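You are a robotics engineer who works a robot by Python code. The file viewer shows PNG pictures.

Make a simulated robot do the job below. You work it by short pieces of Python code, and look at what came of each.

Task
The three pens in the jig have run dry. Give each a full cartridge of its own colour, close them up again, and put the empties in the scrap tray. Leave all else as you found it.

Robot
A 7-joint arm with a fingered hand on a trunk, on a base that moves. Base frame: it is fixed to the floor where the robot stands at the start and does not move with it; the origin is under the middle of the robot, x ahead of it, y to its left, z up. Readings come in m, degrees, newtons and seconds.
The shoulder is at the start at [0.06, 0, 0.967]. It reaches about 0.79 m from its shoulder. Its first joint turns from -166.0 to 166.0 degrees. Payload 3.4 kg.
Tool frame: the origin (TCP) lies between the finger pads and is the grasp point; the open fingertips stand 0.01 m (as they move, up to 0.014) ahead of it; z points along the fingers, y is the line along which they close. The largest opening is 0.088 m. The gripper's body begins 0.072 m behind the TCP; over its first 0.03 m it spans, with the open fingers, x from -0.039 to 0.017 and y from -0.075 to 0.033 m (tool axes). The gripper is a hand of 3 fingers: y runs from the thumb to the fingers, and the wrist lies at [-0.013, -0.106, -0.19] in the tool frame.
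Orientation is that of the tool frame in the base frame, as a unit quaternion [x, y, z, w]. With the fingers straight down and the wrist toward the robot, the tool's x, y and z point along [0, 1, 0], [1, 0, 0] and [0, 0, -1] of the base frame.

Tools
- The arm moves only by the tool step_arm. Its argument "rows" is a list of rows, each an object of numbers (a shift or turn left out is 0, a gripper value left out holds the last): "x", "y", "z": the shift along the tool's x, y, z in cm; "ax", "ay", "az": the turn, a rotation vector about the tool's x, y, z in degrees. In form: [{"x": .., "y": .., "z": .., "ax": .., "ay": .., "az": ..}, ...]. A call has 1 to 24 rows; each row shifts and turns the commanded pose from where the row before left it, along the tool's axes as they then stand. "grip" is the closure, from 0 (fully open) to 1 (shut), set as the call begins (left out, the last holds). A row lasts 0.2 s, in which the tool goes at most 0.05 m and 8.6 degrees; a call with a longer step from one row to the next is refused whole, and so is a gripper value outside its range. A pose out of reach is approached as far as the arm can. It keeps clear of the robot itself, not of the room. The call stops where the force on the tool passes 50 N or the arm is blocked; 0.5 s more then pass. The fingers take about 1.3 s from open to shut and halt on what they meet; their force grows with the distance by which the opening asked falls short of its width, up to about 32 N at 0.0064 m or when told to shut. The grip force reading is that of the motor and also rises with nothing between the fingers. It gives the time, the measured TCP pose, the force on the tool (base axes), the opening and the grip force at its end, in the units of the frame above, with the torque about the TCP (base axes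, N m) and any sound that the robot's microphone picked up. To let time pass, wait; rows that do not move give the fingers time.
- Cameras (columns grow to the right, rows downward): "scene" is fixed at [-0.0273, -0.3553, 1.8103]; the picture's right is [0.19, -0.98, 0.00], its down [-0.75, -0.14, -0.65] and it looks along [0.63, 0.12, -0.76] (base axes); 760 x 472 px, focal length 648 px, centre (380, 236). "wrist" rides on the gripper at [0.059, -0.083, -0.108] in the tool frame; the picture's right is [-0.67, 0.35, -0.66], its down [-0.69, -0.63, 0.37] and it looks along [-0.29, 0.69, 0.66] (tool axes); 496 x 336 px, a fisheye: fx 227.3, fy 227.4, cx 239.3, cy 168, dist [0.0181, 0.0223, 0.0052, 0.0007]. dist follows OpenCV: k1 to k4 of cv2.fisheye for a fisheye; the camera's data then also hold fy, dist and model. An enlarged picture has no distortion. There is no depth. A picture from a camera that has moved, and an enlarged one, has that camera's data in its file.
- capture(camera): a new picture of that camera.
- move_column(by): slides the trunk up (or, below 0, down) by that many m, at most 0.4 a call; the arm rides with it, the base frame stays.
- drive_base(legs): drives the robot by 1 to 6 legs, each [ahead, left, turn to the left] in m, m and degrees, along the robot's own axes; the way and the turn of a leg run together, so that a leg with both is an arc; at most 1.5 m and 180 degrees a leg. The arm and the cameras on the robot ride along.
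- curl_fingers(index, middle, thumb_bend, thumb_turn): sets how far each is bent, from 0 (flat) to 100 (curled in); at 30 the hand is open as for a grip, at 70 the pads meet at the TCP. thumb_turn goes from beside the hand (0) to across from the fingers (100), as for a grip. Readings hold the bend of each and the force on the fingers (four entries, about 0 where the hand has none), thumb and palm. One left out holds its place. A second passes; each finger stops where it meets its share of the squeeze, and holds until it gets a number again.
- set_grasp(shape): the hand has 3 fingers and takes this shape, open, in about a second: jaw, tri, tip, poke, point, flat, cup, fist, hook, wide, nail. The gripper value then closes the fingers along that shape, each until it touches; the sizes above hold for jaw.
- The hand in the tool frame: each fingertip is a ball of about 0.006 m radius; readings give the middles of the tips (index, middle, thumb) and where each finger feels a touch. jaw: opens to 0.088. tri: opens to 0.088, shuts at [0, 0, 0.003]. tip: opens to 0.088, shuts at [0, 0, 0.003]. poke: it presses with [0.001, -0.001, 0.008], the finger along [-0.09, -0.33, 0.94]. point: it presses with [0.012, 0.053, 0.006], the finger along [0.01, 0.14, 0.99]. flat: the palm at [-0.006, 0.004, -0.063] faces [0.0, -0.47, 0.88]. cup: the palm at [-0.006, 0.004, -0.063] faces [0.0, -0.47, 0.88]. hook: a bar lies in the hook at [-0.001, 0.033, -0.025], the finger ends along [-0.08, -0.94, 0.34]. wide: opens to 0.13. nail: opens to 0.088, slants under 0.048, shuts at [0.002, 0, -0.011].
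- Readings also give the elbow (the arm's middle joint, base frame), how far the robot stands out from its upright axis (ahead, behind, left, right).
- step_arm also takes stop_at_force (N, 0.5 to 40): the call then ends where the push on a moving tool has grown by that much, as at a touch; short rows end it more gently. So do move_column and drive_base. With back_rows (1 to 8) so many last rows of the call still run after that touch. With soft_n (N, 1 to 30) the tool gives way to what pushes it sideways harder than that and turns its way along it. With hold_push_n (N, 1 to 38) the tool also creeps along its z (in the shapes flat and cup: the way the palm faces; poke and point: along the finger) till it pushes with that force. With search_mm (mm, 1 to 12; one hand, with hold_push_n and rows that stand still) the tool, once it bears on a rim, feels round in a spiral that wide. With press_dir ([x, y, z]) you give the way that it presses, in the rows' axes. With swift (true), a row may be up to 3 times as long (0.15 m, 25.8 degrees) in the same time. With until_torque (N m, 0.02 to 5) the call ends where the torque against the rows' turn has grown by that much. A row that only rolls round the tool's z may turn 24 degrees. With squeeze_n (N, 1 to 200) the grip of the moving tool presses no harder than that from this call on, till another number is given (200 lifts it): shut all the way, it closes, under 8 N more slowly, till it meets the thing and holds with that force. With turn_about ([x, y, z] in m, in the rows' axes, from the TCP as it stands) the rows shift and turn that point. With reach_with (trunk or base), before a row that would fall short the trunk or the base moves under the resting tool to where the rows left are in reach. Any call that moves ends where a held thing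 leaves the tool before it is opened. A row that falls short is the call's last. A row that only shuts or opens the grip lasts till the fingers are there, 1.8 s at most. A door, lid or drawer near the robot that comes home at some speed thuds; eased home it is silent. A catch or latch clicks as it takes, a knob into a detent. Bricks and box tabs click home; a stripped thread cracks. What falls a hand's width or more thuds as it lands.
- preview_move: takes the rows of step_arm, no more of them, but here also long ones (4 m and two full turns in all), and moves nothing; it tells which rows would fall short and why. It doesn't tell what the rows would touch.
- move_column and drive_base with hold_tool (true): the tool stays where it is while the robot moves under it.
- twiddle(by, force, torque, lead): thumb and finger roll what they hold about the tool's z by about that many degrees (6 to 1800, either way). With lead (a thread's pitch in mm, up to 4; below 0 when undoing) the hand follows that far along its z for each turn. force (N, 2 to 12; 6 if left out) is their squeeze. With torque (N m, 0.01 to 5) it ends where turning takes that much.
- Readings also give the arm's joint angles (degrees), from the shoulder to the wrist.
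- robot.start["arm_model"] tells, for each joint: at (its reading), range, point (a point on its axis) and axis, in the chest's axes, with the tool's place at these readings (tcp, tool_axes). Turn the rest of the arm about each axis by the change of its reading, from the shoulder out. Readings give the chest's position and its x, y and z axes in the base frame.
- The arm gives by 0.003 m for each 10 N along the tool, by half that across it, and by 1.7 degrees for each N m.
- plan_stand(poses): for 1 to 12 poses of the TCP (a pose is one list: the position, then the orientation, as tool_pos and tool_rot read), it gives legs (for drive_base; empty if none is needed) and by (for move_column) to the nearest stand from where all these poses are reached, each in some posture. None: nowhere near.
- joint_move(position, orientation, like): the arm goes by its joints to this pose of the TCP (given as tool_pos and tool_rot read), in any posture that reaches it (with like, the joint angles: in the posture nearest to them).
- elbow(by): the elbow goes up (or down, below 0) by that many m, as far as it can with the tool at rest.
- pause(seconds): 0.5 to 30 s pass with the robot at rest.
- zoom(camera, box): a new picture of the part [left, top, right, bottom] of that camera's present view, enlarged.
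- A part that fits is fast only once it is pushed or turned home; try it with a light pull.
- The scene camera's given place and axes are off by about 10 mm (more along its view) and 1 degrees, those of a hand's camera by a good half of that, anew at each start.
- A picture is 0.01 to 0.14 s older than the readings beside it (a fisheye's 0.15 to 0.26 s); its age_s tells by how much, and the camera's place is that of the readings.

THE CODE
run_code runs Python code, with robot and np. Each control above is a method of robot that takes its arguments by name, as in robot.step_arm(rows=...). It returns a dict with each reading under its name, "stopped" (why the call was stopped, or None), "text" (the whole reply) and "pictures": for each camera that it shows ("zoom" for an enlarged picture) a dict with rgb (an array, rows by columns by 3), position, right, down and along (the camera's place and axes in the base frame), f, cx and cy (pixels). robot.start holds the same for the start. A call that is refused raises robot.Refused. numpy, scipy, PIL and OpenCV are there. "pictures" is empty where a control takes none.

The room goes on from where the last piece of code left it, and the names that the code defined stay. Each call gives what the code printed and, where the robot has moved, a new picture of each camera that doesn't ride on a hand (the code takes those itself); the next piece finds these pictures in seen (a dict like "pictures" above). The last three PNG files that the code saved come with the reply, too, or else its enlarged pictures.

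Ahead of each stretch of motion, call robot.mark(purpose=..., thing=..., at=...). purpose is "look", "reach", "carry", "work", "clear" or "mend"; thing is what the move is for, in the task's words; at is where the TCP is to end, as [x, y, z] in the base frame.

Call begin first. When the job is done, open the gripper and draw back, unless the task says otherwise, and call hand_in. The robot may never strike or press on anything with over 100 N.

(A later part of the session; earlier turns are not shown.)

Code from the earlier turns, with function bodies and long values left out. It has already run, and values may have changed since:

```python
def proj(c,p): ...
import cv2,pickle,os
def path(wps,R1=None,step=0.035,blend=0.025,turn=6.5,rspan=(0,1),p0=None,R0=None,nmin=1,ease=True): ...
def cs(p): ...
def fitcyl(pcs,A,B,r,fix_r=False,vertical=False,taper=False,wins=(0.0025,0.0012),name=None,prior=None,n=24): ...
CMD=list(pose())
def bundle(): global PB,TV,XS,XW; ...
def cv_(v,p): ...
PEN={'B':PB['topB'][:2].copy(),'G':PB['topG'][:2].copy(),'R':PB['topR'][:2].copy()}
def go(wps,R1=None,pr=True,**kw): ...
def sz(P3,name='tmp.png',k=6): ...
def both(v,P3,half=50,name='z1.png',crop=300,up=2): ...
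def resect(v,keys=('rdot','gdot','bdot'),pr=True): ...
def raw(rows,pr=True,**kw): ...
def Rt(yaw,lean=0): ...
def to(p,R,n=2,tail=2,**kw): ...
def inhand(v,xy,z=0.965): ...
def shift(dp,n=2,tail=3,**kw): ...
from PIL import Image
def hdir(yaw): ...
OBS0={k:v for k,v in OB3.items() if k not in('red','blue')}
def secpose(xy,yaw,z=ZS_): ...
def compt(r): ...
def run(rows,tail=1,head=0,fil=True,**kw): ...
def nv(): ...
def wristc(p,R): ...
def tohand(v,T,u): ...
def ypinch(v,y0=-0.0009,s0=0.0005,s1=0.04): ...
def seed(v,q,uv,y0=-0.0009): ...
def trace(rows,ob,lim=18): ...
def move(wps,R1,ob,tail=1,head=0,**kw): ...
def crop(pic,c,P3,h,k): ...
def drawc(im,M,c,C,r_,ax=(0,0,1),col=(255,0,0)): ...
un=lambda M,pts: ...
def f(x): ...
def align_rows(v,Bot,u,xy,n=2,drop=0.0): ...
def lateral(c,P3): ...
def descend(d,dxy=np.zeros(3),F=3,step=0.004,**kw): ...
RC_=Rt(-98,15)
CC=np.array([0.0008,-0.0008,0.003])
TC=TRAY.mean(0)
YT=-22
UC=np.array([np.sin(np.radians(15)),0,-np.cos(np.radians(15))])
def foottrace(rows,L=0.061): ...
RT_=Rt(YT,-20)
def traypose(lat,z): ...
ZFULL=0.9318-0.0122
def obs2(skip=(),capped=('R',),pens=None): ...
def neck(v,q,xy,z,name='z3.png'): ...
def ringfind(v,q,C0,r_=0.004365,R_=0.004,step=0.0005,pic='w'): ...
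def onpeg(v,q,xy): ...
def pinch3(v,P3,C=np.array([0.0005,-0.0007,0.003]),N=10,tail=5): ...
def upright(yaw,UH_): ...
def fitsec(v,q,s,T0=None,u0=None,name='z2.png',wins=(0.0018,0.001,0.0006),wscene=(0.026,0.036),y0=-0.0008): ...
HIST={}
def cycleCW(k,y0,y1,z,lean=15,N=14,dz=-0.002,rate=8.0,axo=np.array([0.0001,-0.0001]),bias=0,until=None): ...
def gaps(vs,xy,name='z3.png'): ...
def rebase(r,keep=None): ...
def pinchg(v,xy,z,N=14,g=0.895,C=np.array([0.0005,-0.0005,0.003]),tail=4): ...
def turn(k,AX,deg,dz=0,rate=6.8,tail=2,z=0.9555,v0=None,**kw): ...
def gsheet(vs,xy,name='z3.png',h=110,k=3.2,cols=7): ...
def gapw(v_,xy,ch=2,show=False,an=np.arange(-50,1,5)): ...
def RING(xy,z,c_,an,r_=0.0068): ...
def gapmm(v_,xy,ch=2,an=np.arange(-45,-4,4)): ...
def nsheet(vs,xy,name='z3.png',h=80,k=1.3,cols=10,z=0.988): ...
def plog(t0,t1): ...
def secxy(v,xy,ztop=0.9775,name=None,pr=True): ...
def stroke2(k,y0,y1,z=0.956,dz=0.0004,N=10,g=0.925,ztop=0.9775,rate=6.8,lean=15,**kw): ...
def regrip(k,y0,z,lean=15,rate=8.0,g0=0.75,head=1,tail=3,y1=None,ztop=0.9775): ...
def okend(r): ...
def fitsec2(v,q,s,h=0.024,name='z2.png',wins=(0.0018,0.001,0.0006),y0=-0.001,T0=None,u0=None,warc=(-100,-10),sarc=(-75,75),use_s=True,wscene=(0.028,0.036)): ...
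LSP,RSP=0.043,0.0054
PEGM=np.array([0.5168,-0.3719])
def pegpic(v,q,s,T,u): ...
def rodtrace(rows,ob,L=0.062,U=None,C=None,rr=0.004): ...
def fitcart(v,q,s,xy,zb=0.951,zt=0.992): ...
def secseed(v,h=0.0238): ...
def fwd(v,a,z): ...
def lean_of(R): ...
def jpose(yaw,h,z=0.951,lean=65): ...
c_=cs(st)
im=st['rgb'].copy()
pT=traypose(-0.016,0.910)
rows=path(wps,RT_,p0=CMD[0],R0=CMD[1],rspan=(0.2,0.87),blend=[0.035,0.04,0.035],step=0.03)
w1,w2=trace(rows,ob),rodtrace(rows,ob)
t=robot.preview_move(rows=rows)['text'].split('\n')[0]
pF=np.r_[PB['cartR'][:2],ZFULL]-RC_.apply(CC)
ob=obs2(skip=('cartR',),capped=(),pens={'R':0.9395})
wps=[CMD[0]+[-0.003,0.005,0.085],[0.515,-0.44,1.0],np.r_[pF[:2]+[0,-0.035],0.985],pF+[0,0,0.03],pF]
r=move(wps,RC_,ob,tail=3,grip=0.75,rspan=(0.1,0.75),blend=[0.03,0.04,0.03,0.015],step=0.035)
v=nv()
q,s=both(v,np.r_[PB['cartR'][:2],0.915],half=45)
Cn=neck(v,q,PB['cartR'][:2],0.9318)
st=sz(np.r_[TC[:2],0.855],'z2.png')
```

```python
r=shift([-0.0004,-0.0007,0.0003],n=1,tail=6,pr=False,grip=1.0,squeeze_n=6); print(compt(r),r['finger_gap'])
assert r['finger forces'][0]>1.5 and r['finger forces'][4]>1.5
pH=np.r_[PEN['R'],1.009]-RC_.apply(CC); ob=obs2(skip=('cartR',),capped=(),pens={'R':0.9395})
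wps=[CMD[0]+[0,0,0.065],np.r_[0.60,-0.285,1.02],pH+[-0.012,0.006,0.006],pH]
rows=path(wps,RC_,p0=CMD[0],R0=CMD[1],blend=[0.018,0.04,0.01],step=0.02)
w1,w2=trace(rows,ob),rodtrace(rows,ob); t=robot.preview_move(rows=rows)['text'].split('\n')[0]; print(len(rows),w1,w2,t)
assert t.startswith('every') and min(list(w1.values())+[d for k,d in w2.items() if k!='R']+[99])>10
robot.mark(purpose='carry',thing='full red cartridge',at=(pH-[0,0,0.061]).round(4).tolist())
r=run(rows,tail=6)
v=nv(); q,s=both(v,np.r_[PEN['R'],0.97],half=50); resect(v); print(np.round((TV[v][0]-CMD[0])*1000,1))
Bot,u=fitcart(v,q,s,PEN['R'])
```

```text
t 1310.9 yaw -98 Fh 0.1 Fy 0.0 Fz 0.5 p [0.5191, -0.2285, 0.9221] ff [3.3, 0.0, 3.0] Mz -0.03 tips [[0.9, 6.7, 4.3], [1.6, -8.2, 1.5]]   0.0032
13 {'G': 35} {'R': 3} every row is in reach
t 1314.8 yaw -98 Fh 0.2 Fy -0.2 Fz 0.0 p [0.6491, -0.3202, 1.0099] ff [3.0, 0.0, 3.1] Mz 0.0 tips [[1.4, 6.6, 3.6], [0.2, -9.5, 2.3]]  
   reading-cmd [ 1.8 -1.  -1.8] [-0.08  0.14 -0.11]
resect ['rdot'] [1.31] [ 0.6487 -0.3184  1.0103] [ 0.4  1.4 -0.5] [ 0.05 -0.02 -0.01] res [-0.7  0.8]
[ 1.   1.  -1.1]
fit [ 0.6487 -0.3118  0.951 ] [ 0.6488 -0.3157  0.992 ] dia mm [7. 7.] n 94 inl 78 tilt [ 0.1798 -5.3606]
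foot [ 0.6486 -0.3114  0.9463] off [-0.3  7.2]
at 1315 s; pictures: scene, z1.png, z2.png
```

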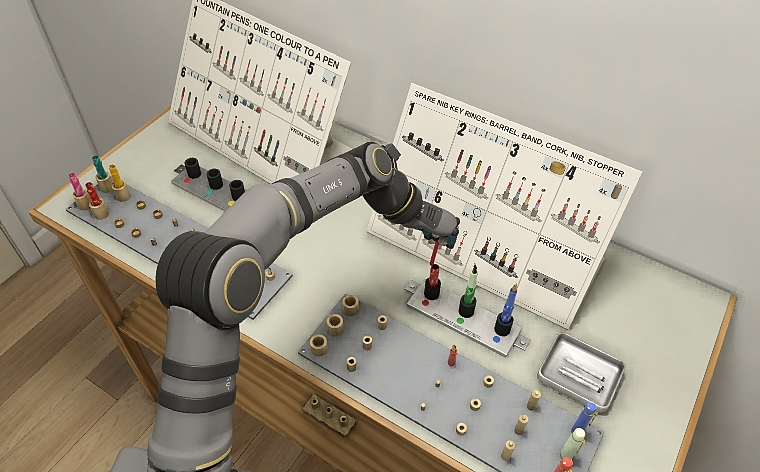

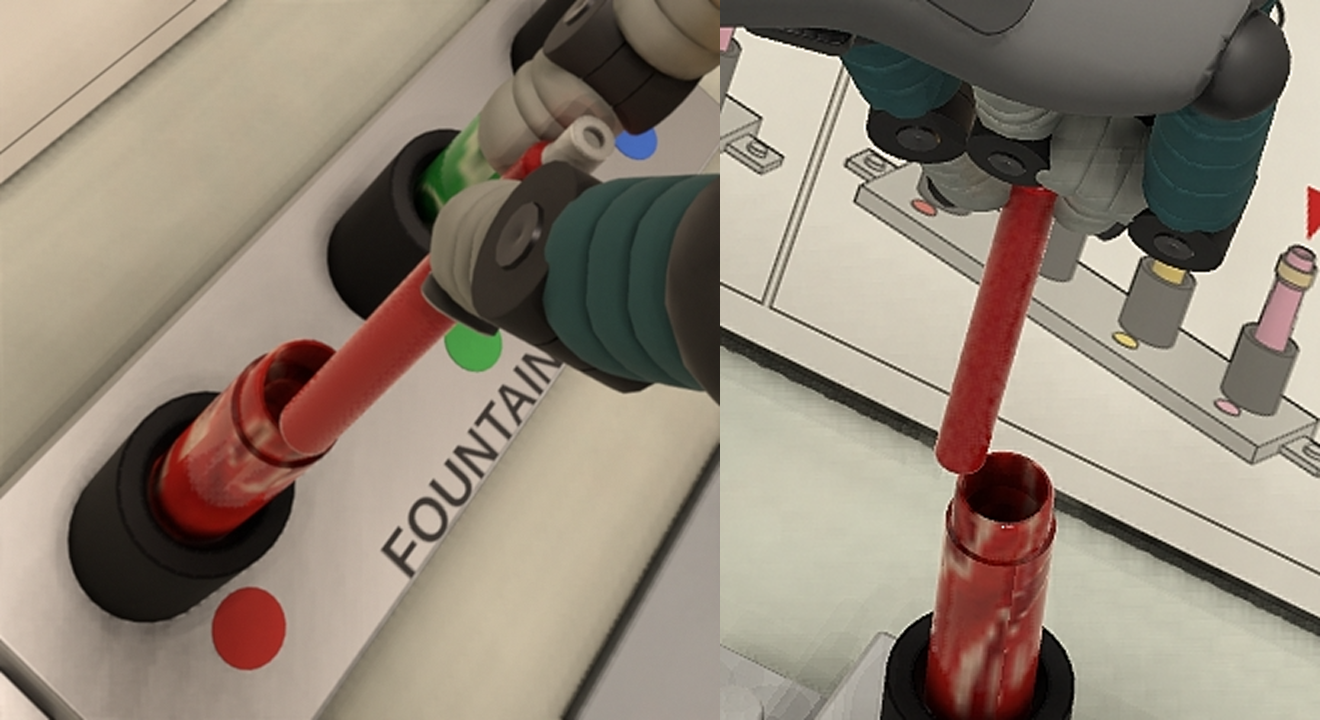

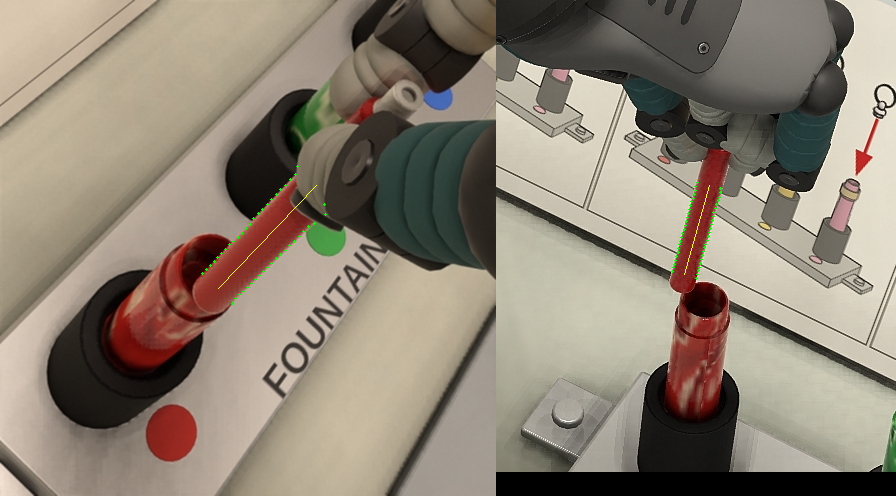

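```python
p1,R1=align_rows(v,Bot,u,PEN['R']+[0.0002,0.0003],drop=0.001); print(np.round((p1-CMD[0])*1000,1))
r=to(p1,R1,n=4,tail=3,pr=False); print(compt(r))
v=nv(); q,s=both(v,np.r_[PEN['R'],0.97],half=50); resect(v); print(np.round((TV[v][0]-CMD[0])*1000,1))
A,B_,rr=fitcyl([(q,cv_(v,q)),(s,cs(s))],np.r_[PEN['R'],0.951],np.r_[PEN['R'],0.99],0.0035,fix_r=True,wins=(0.0032,0.0016,0.0008),name='z2.png')
u=(B_-A)/np.linalg.norm(B_-A); Bot=A+u*(0.9455-A[2])/u[2]; print(np.round((Bot[:2]-PEN['R'])*1000,1))
```

```text
[ 0.3 -0.9 -0.6]
t 1316.3 yaw -98 Fh 0.1 Fy -0.0 Fz 0.1 p [0.6476, -0.3203, 1.0113] ff [3.0, 0.0, 3.1] Mz 0.03 tips [[1.4, 6.6, 3.6], [0.2, -9.5, 2.3]]  
resect ['rdot', 'gdot'] [1.3, 1.35] [ 0.6481 -0.3196  1.0102] [ 0.3  0.7 -0.3] [ 0.02 -0.01 -0.  ] res [-0.4  0.5 -0.  -0.1]
[ 0.2  0.7 -0.5]
fit [ 0.6486 -0.3184  0.951 ] [ 0.6484 -0.3184  0.99  ] dia mm [7. 7.] n 95 inl 69 tilt [-0.2798  0.0129]
[-0.2  0.2]
at 1316 s; pictures: scene, z1.png, z2.png
```

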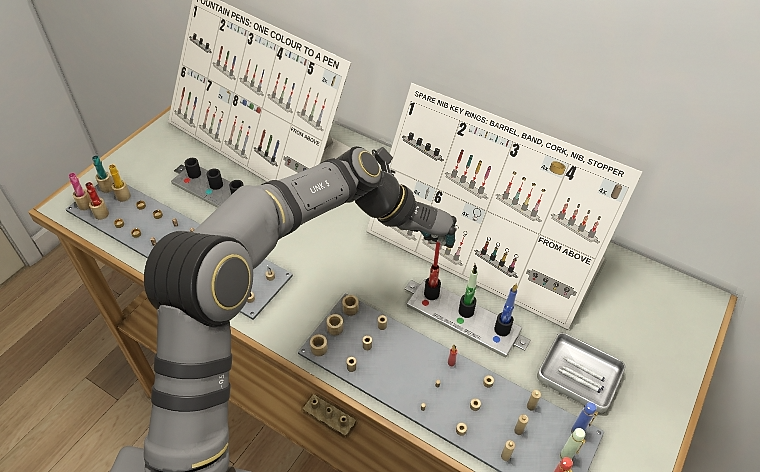

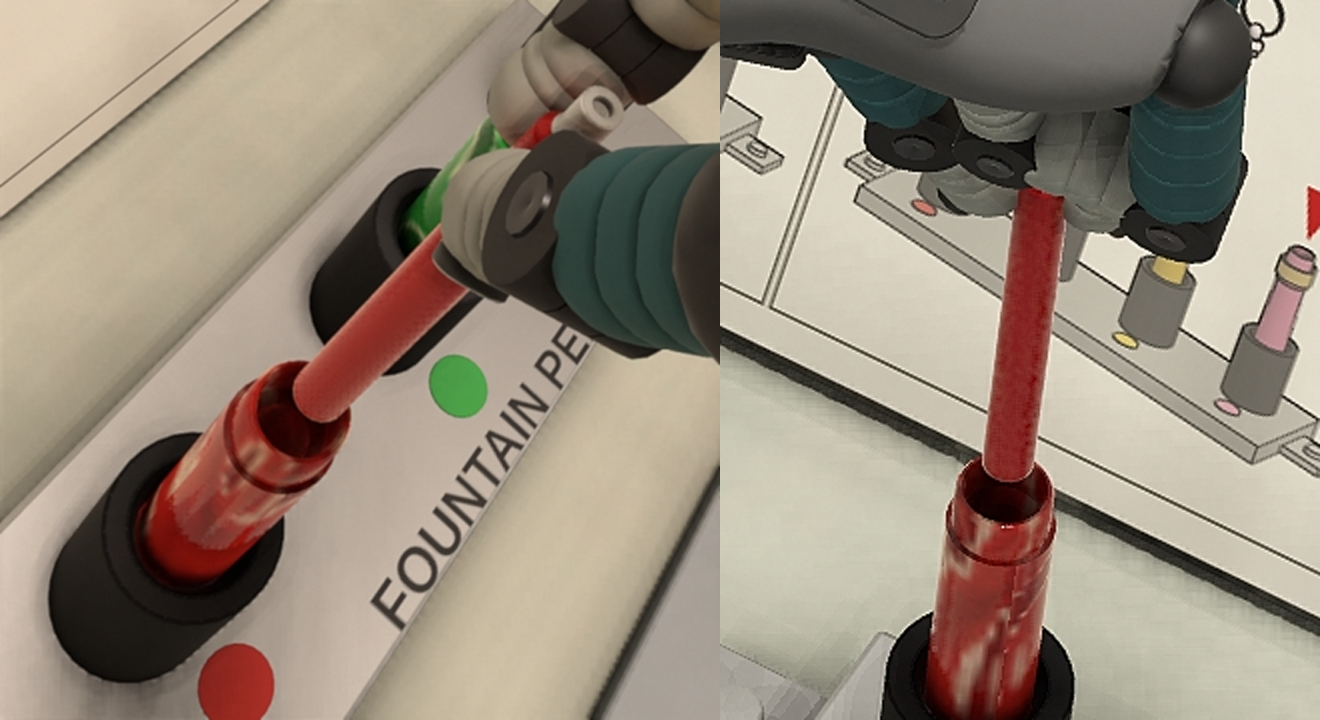

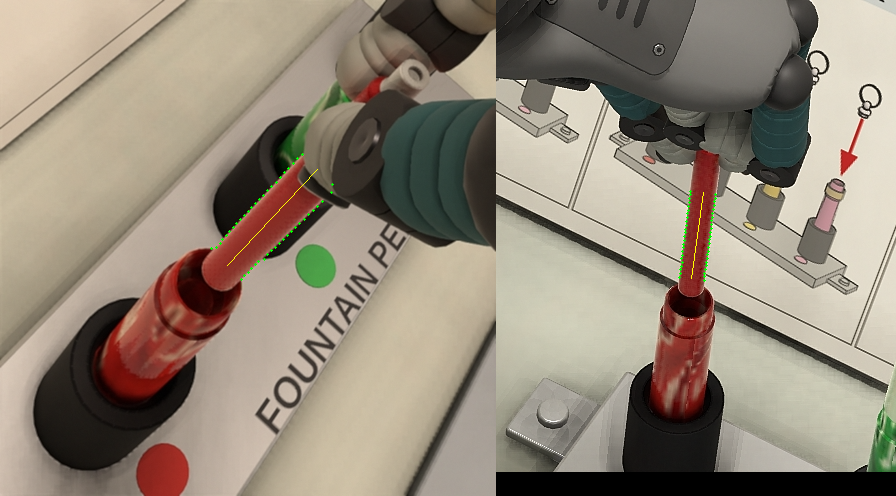

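```python
r=descend(0.065,F=1.5,step=0.005)
v=nv(); q,s=both(v,np.r_[PEN['R'],0.948],half=45); resect(v); Cn=neck(v,q,PEN['R'],0.9595); print(np.round((Cn[:2]-PEN['R'])*1000,1))
```

```text
t 1319.7 yaw -98 Fh 1.0 Fy 0.8 Fz 0.3 p [0.648, -0.3198, 0.9494] ff [3.7, 0.0, 3.1] Mz 0.02 tips [[1.4, 6.6, 3.6], [1.1, -9.0, 2.5]]  stopped in row 13: the force on the tool changed by as much as was asked; the commanded pose now lies on the row's line, as far along as the tool got
resect ['rdot'] [1.29] [ 0.6487 -0.3187  0.9486] [ 0.4  1.1 -0.6] [ 0.02 -0.01 -0.01] res [-0.5  0.5]
mouth [ 0.6487 -0.3169  0.9595] 0.71
[-0.2  1.7]
at 1320 s; pictures: scene, z1.png, z3.png
```

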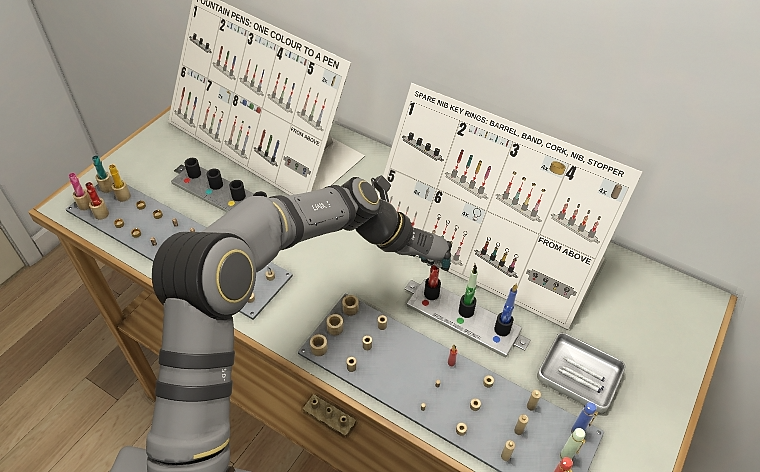

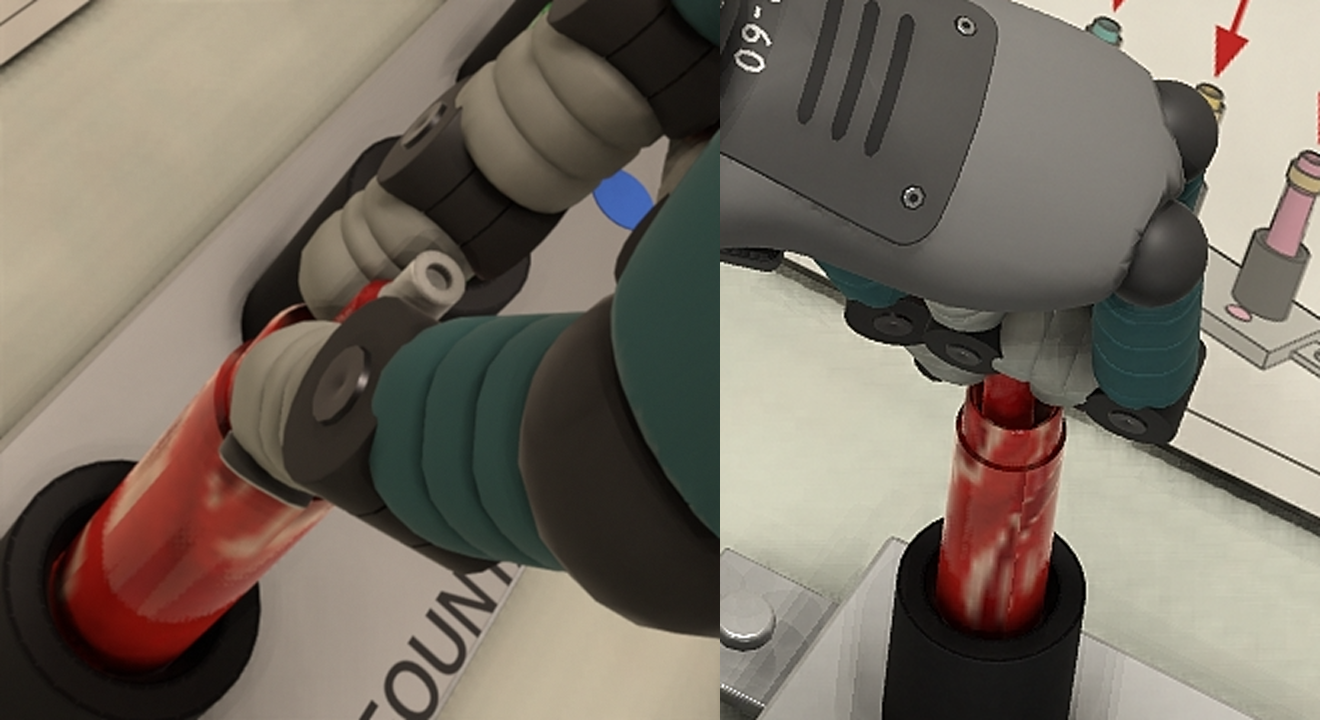

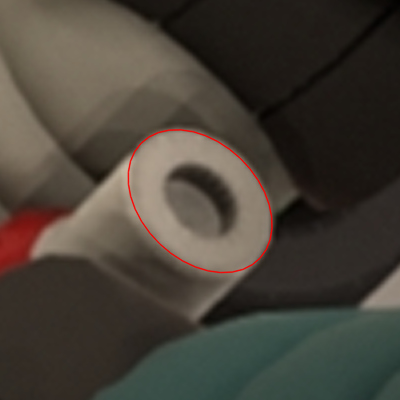

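```python
RS_=Rt(-100,15); pS=np.r_[PEGM+[0.0002,0],0.8775]-RS_.apply([0.0004,-0.0008,0.003])
CMD[0]=np.array([0.6479,-0.3194,0.9486]); OBS0.pop('cartR',None)
ob=obs2(skip=('R','sec'),capped=())
robot.mark(purpose='reach',thing='grip section of the red pen',at=pS.round(4).tolist())
r=move([CMD[0]+[-0.012,0.002,0.027],np.r_[0.57,-0.33,0.978],np.r_[pS[:2]+[0.008,0.005],0.965],pS+[0,0,0.05],pS],RS_,ob,head=2,tail=5,grip=0.73,blend=[0.014,0.03,0.018,0.012],step=0.024)
v=nv(); q,s=both(v,np.r_[PEGM,0.885],half=45); resect(v); print(np.round((TV[v][0]-CMD[0])*1000,1))
a=secxy(v,PEGM,0.9015,name='z2.png'); print(fwd(v,a,0.8775),fwd(v,PEGM,0.8775))
sg=sz(np.r_[PEN['R'],0.95],'z3.png')
```

```text
rows 11 {'G': 19} every row is in reach
t 1324.5 yaw -100 Fh -0.1 Fy -0.1 Fz -0.1 p [0.5148, -0.3735, 0.8811] ff [0.0, 0.1, 0.0] Mz 0.01 tips [[-0.7, 18.2, 3.1], [0.1, -18.5, 3.4]]  
   reading-cmd [-0.9 -1.   0.8] [-0.    0.35 -0.3 ]
resect ['rdot', 'gdot', 'bdot'] [1.34, 1.35, 1.35] [ 0.5146 -0.3727  0.8806] [-0.5  0.7 -0.5] [-0.    0.02  0.01] res [ 0.2  0.2 -0.4  0.3  0.4 -0. ]
[-0.9 -0.   0.1]
v283 ring lat -0.25 along -0.23
(np.float64(0.51), np.float64(-0.56)) (np.float64(0.75), np.float64(-0.49))
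at 1324 s; pictures: scene, z1.png, z2.png, z3.png
```

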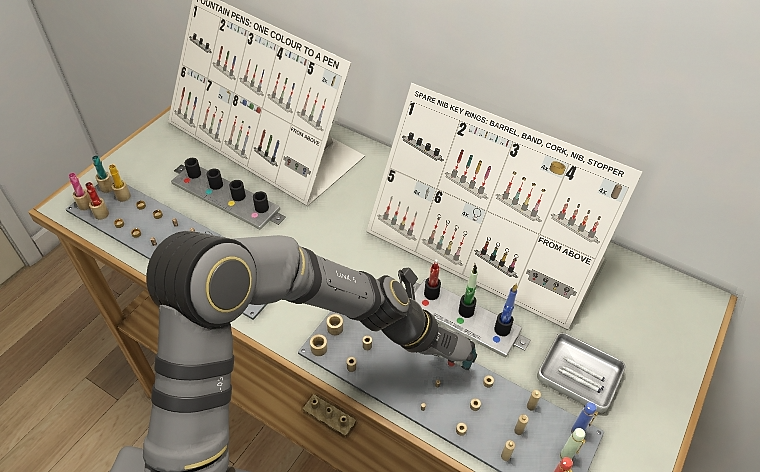

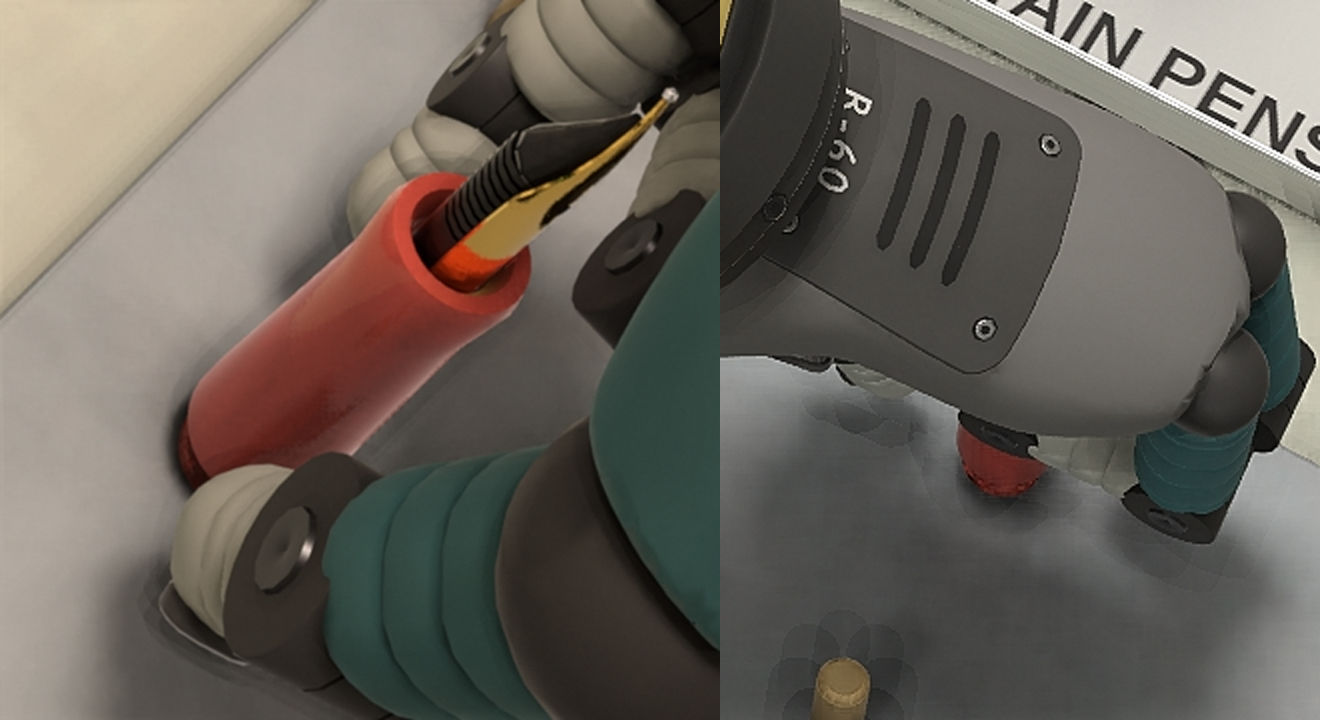

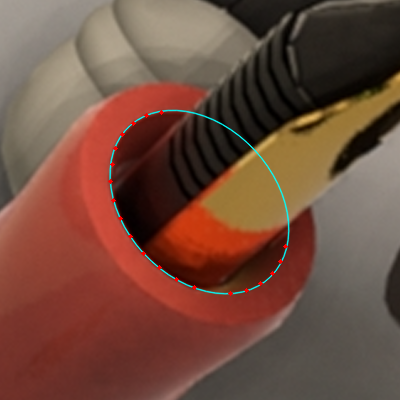

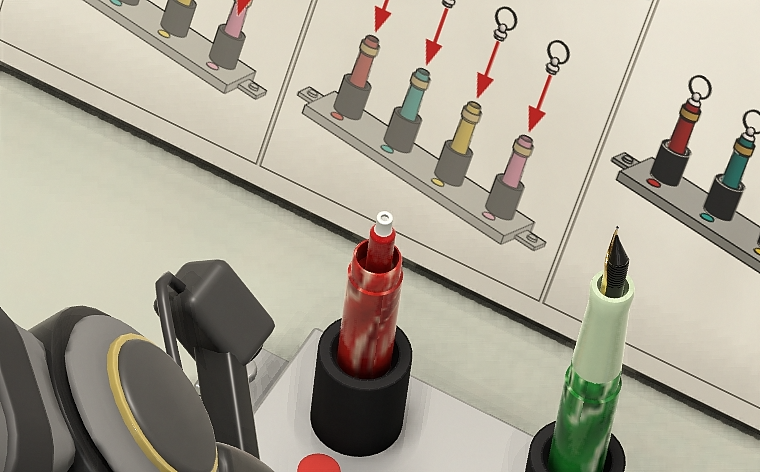

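```python
k='R'
robot.mark(purpose='reach',thing='grip section of the red pen',at=CMD[0].round(4).tolist())
r=raw([{}]*6,grip=1.0,squeeze_n=6.5)
print(r['finger forces'],r['finger_gap'],r.get('mean force'))
pH=np.r_[PEN[k],0.9865]-RS_.apply([0.0005,-0.0008,0.003]); print(pH)
ob=obs2(skip=('R','sec'),capped=())
wps=[CMD[0]+[0,0,0.07],np.array([0.58,-0.32,0.999]),pH+[-0.006,0,0.008],pH]
rows=path(wps,RS_,p0=CMD[0],R0=CMD[1],step=0.02)
print(len(rows),trace(rows,ob),rodtrace(rows,obs2(skip=('sec',),capped=(),pens={'R':0.9595}),L=0.02,U=UC,C=np.array([0.0005,-0.0008,0.003]),rr=0.006))
print(UC,CC)
v=nv(); q,s=both(v,CMD[0]+[0,0,0.01]); 
```

```text
{'clock': 1326.7, 'tool_pos': [0.5146, -0.373, 0.881], 'wrist_force': [-0.2, -0.2, 0.7], 'mean force': [-0.02, -0.06, -0.21], 'finger_gap': 0.0084, 'finger forces': [5.9, 0.1, 0.0, 0.0, 6.1, 0.0], 'fingertips': [[0.0014, 0.0098, 0.0026], [-0.0066, -0.0021, -0.0491], [-0.0002, -0.0103, 0.002]], 'joint angles': [-13.6, 37.7, -40.5, 115.9, -38.0, 19.2, 123.1]}
  moment [-0.03, -0.02, 0.0] yaw -100.3 cmd yaw -100.1 reading-cmd [-0.9 -0.3  0.5]
[5.9, 0.1, 0.0, 0.0, 6.1, 0.0] 0.0084 [-0.02, -0.06, -0.21]
[ 0.6475 -0.3192  0.9893]
13 {'G': 21} {'R': 1}
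[ 0.2588  0.     -0.9659] [ 0.0008 -0.0008  0.003 ]
at 1327 s; pictures: scene, z1.png
```

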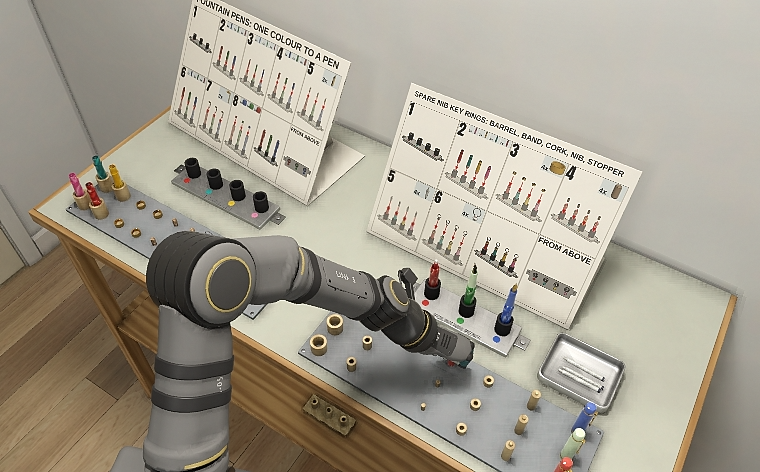

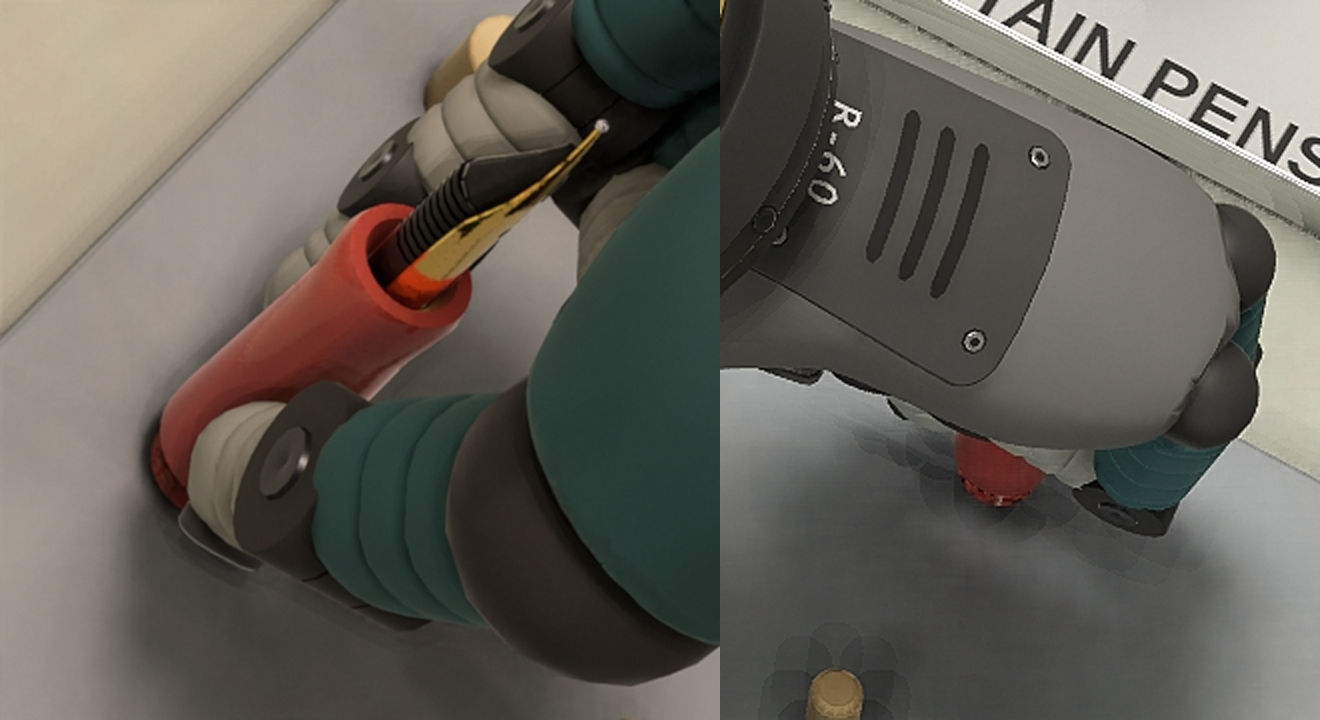

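```python
robot.mark(purpose='carry',thing='grip section of the red pen',at=pH.round(4).tolist())
r=move(wps,RS_,ob,tail=6,step=0.02)
print(r['finger forces'],r['finger_gap'])
v=nv(); q,s=both(v,np.r_[PEN[k],0.982]); resect(v)
T0,u0=secseed(v); T,u=fitsec2(v,q,s,h=0.0238,warc=(-100,-30),T0=T0,u0=u0,wins=(0.0018,0.0012,0.0008,0.0005))
print(v,TV[v][0],CMD[0],PEN[k])
```

```text
rows 13 {'G': 21} every row is in reach
t 1330.5 yaw -100 Fh 0.1 Fy 0.2 Fz -0.1 p [0.6467, -0.3193, 0.9888] ff [6.2, 0.0, 6.3] Mz -0.01 tips [[1.4, 9.8, 2.6], [0.9, -10.3, 2.7]]  
   reading-cmd [-0.8 -0.1 -0.5] [ 0.01 -0.11  0.17]
[6.2, 0.0, 0.1, 0.0, 6.3, 0.0] 0.0088
resect ['rdot'] [1.3] [ 0.647  -0.3187  0.9886] [-0.   0.9 -0.2] [ 0.03  0.   -0.  ] res [-0.2  0.5]
top [ 0.65   -0.3186  1.0105] bottom [ 0.6498 -0.3188  0.9675] tilt [0.2 0.3] n 103 inl 90 hand [  8.6  -0.7 -20.4] [ 0.264 -0.009 -0.964] at pinch [ 2.2 -0.5  3. ]
v285 [ 0.647  -0.3187  0.9886] [ 0.6474 -0.3192  0.9892] [ 0.6489 -0.3186]
at 1331 s; pictures: scene, z1.png, z2.png
```

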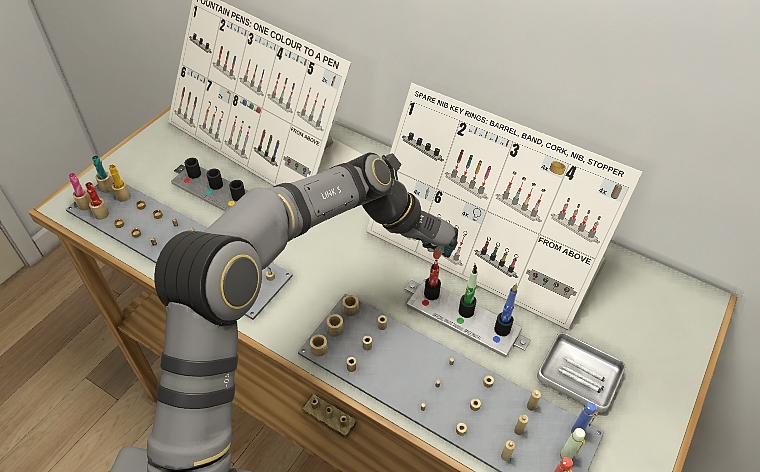

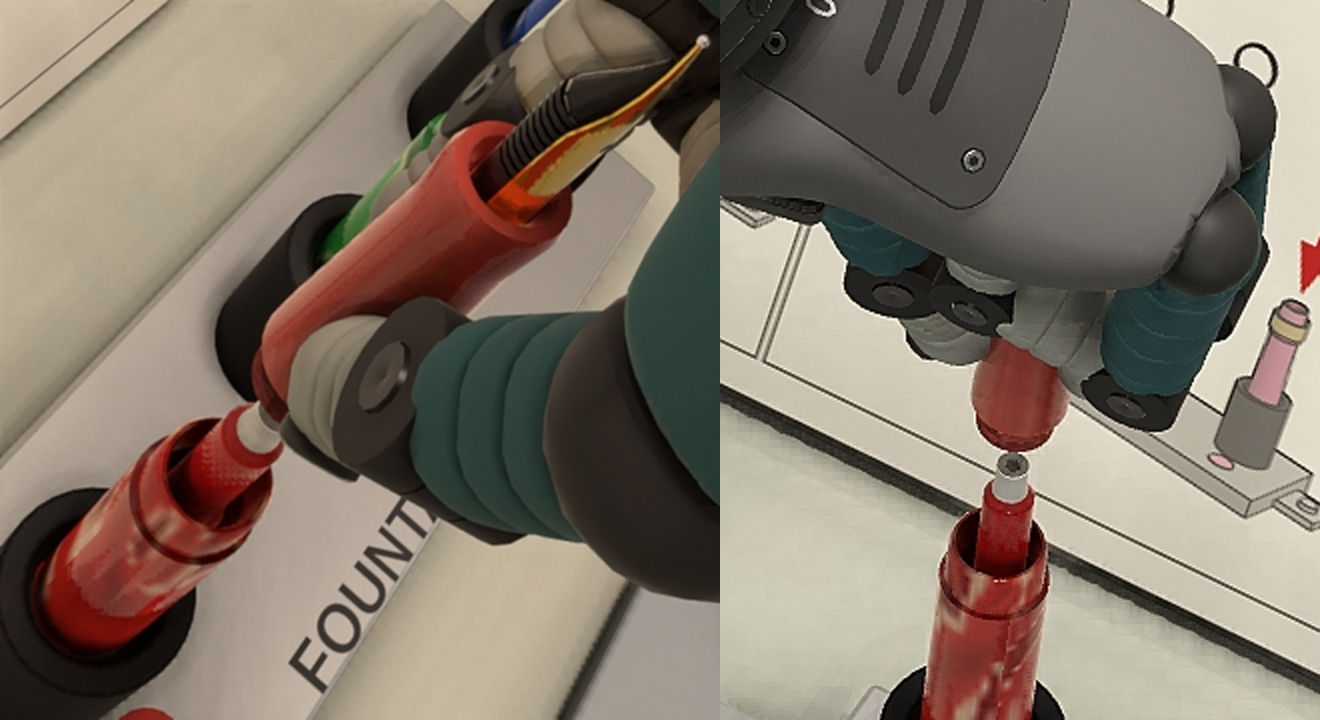

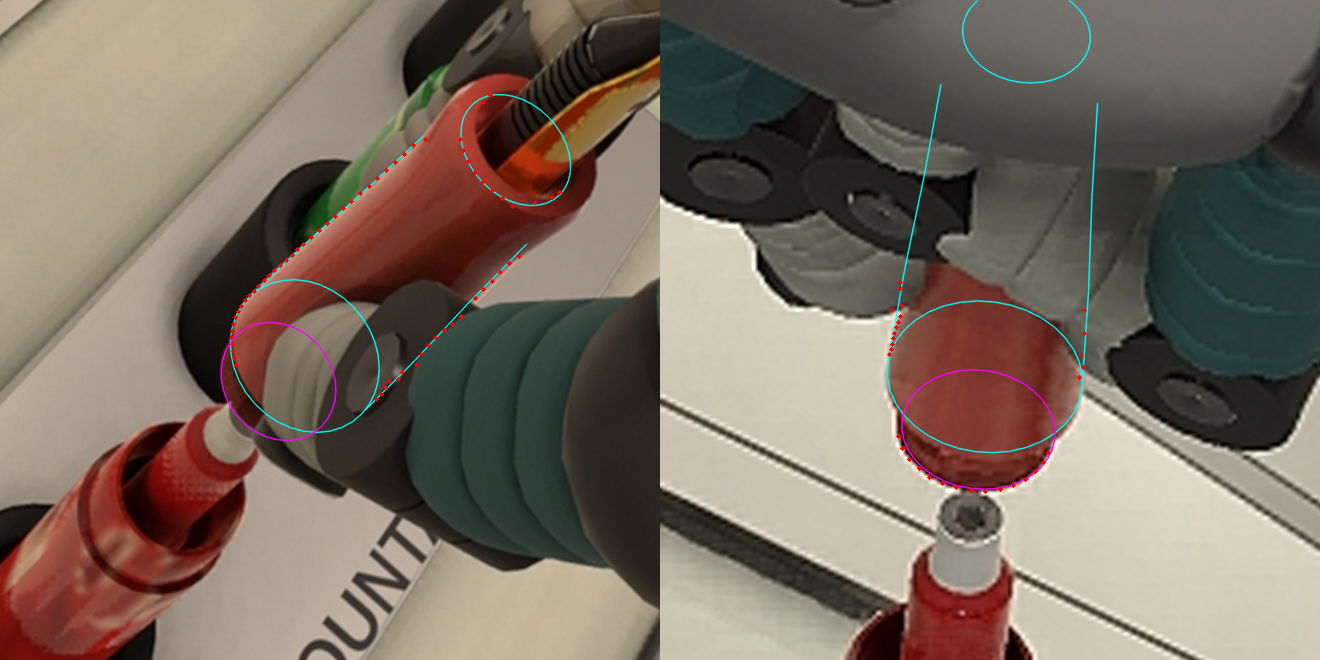

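```python
try:
    print(neck(v,q,PEN[k],0.9395))
except Exception as e: print(e)
im,M=crop(s,cs(s),np.r_[PEN[k],0.955],330,4)
drawc(im,M,cs(s),np.r_[PEN[k],0.9595],0.002); drawc(im,M,cs(s),np.r_[PEN[k],0.9395],0.0065)
im2,M2=crop(q,cv_(v,q),np.r_[PEN[k],0.95],330,3)
drawc(im2,M2,cv_(v,q),np.r_[PEN[k],0.9595],0.002); drawc(im2,M2,cv_(v,q),np.r_[PEN[k],0.9395],0.0065)
Image.fromarray(np.hstack([im2,im])).save('z2.png')
```

```text
mouth [ 0.6498 -0.321   0.9395] 0.29
[ 0.6498 -0.321   0.9395]
at 1331 s; pictures: z3.png, z2.png
```

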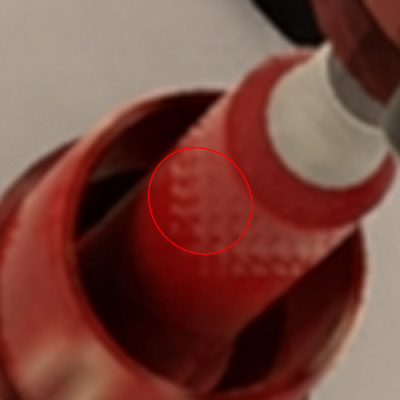

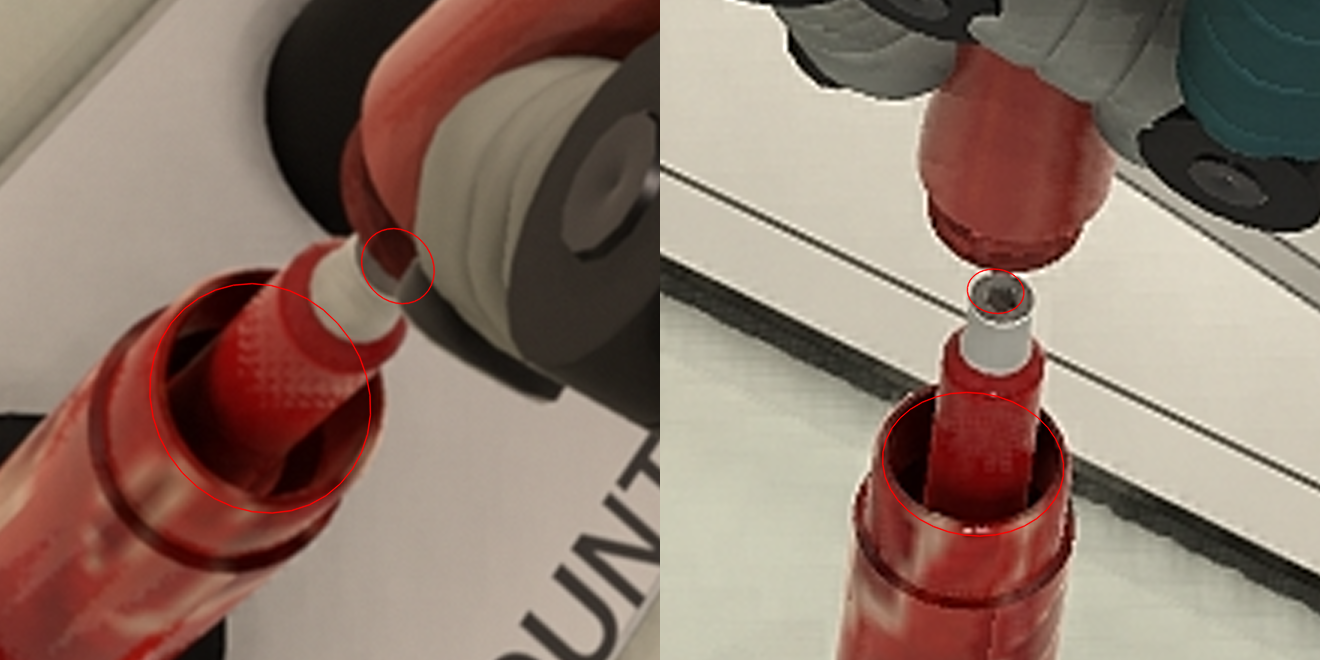

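```python
p1,R1=align_rows(v,T-u*LSP,u,np.array([0.6490,-0.3187]),drop=0.003)
robot.mark(purpose='carry',thing='grip section of the red pen',at=(p1-[0,0,0.026]).round(4).tolist())
r=to(p1,R1,n=2,tail=0)
r=descend(0.029,F=2,step=0.0036)
print(r['stopped'],r['tool_pos'])
v=nv(); q,s=both(v,np.r_[PEN[k],0.96]); resect(v); print(v,TV[v][0],CMD[0])
```

```text
{'clock': 1331.4, 'tool_pos': [0.6468, -0.3187, 0.9862], 'wrist_force': [-0.2, 0.4, -0.3], 'finger_gap': 0.0085, 'finger forces': [6.3, 0.0, 0.0, 0.0, 6.3, 0.0], 'fingertips': [[0.0014, 0.0098, 0.0026], [-0.0066, -0.0021, -0.0491], [0.0018, -0.0098, 0.0017]], 'joint angles': [-10.7, 39.8, -30.5, 81.4, -23.1, 50.2, 106.8]}
  moment [0.0, -0.01, 0.02] yaw -99.8 cmd yaw -100.0 reading-cmd [0.4 0.5 0. ]
t 1333.8 yaw -100 Fh -2.3 Fy -1.4 Fz -2.0 p [0.6467, -0.3204, 0.9623] ff [5.2, 0.1, 6.8] Mz -0.01 tips [[1.4, 9.8, 2.6], [0.9, -11.1, 2.5]]  stopped in row 9: the force on the tool changed by as much as was asked; the commanded pose now lies on the row's line, as far along as the tool got
stopped in row 9: the force on the tool changed by as much as was asked; the commanded pose now lies on the row's line, as far along as the tool got [0.6467, -0.3204, 0.9623]
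resect ['rdot'] [1.3] [ 0.6469 -0.3187  0.9615] [ 0.1  1.2 -0.4] [ 0.03 -0.01 -0.01] res [-0.4  0.7]
v286 [ 0.6469 -0.3187  0.9615] [ 0.6464 -0.3192  0.9623]
at 1334 s; pictures: scene, z1.png
```

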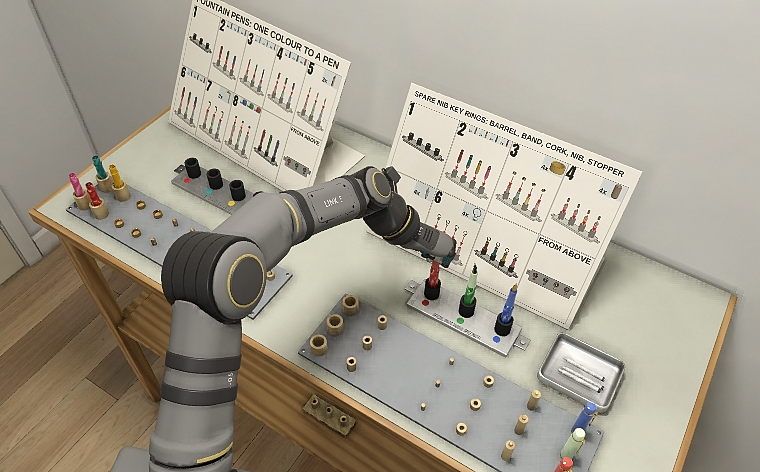

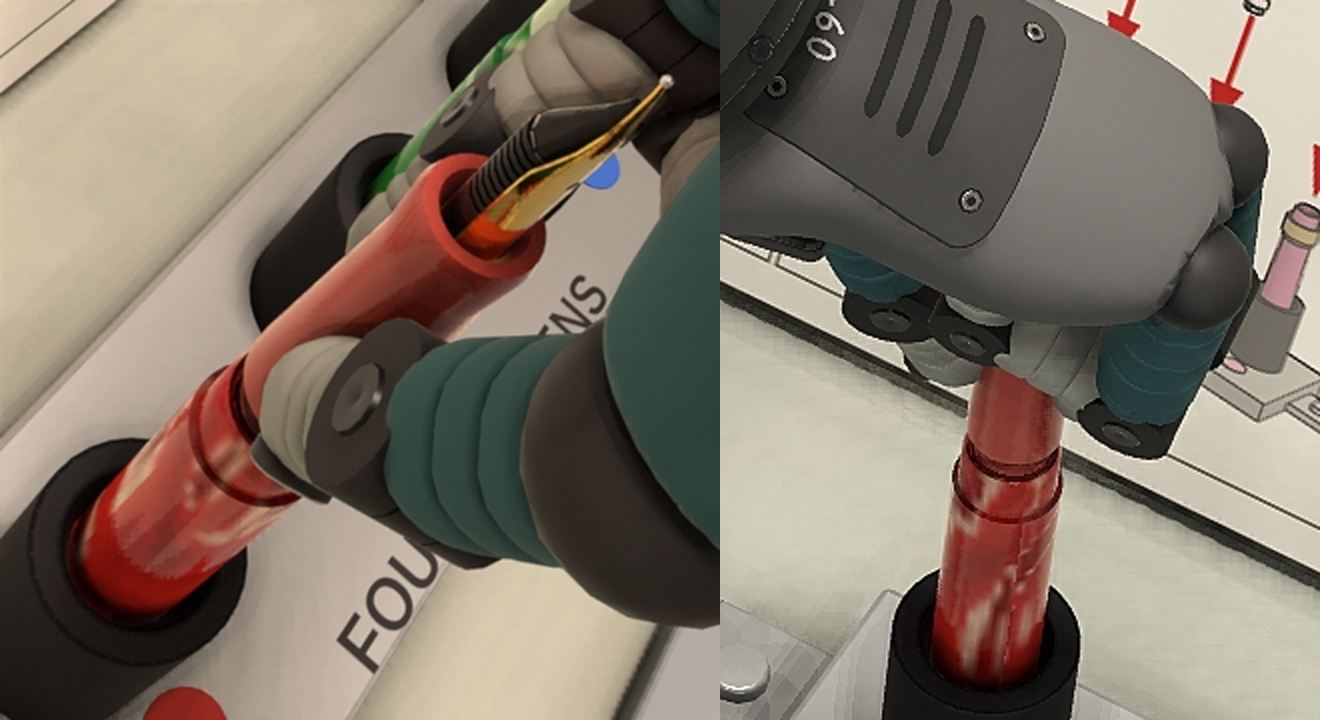

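```python
T0,u0=secseed(v); T,u=fitsec2(v,q,s,h=0.0225,warc=(-100,-30),T0=np.r_[PEN[k],0.982],u0=np.array([0,0,1.]),wins=(0.0018,0.0012,0.0008,0.0005),use_s=False)
a=secxy(v,PEN[k],0.9812); print(a)
print(HIST['G'][-12:] , HIST['R'])
plog(1331,1334)
```

```text
top [ 0.6491 -0.3188  0.9821] bottom [ 0.649  -0.3197  0.9392] tilt [0.1 1.1] n 68 inl 63 hand [  7.5  -0.3 -19.4] [ 0.26  -0.023 -0.965] at pinch [1.4 0.2 3. ]
v286 ring lat 0.24 along 0.87
[ 0.6491 -0.3187]
[('v221', 'v222'), ('v223', 'v224'), ('v225', 'v226'), ('v227', 'v228'), ('v229', 'v230'), ('v231', 'v232'), ('v233', 'v234'), ('v235', 'v236'), ('v237', 'v238'), ('v239', 'v240'), ('v241', 'v242'), ('v242', 'v243')] [('v255', 'v256'), ('v257', 'v258'), ('v259', 'v260'), ('v261', 'v262'), ('v263', 'v264'), ('v265', 'v266'), ('v267', 'v268'), ('v269', 'v270'), ('v271', 'v272')]
497 1331.4 tip [0.6468, -0.3187, 0.9862] yaw -100 gap 0.0085 F [-0.2, 0.4, -0.3] ff 6.3 0.0 6.3 [[1.4, 9.8, 2.6], [1.8, -9.8, 1.7]]  
498 1333.8 tip [0.6467, -0.3204, 0.9623] yaw -100 gap 0.0086 F [-2.0, 1.8, -2.0] ff 5.2 0.1 6.8 [[1.4, 9.8, 2.6], [0.9, -11.1, 2.5]]  stopped in row 9: the force on the tool
at 1334 s; pictures: z2.png
```

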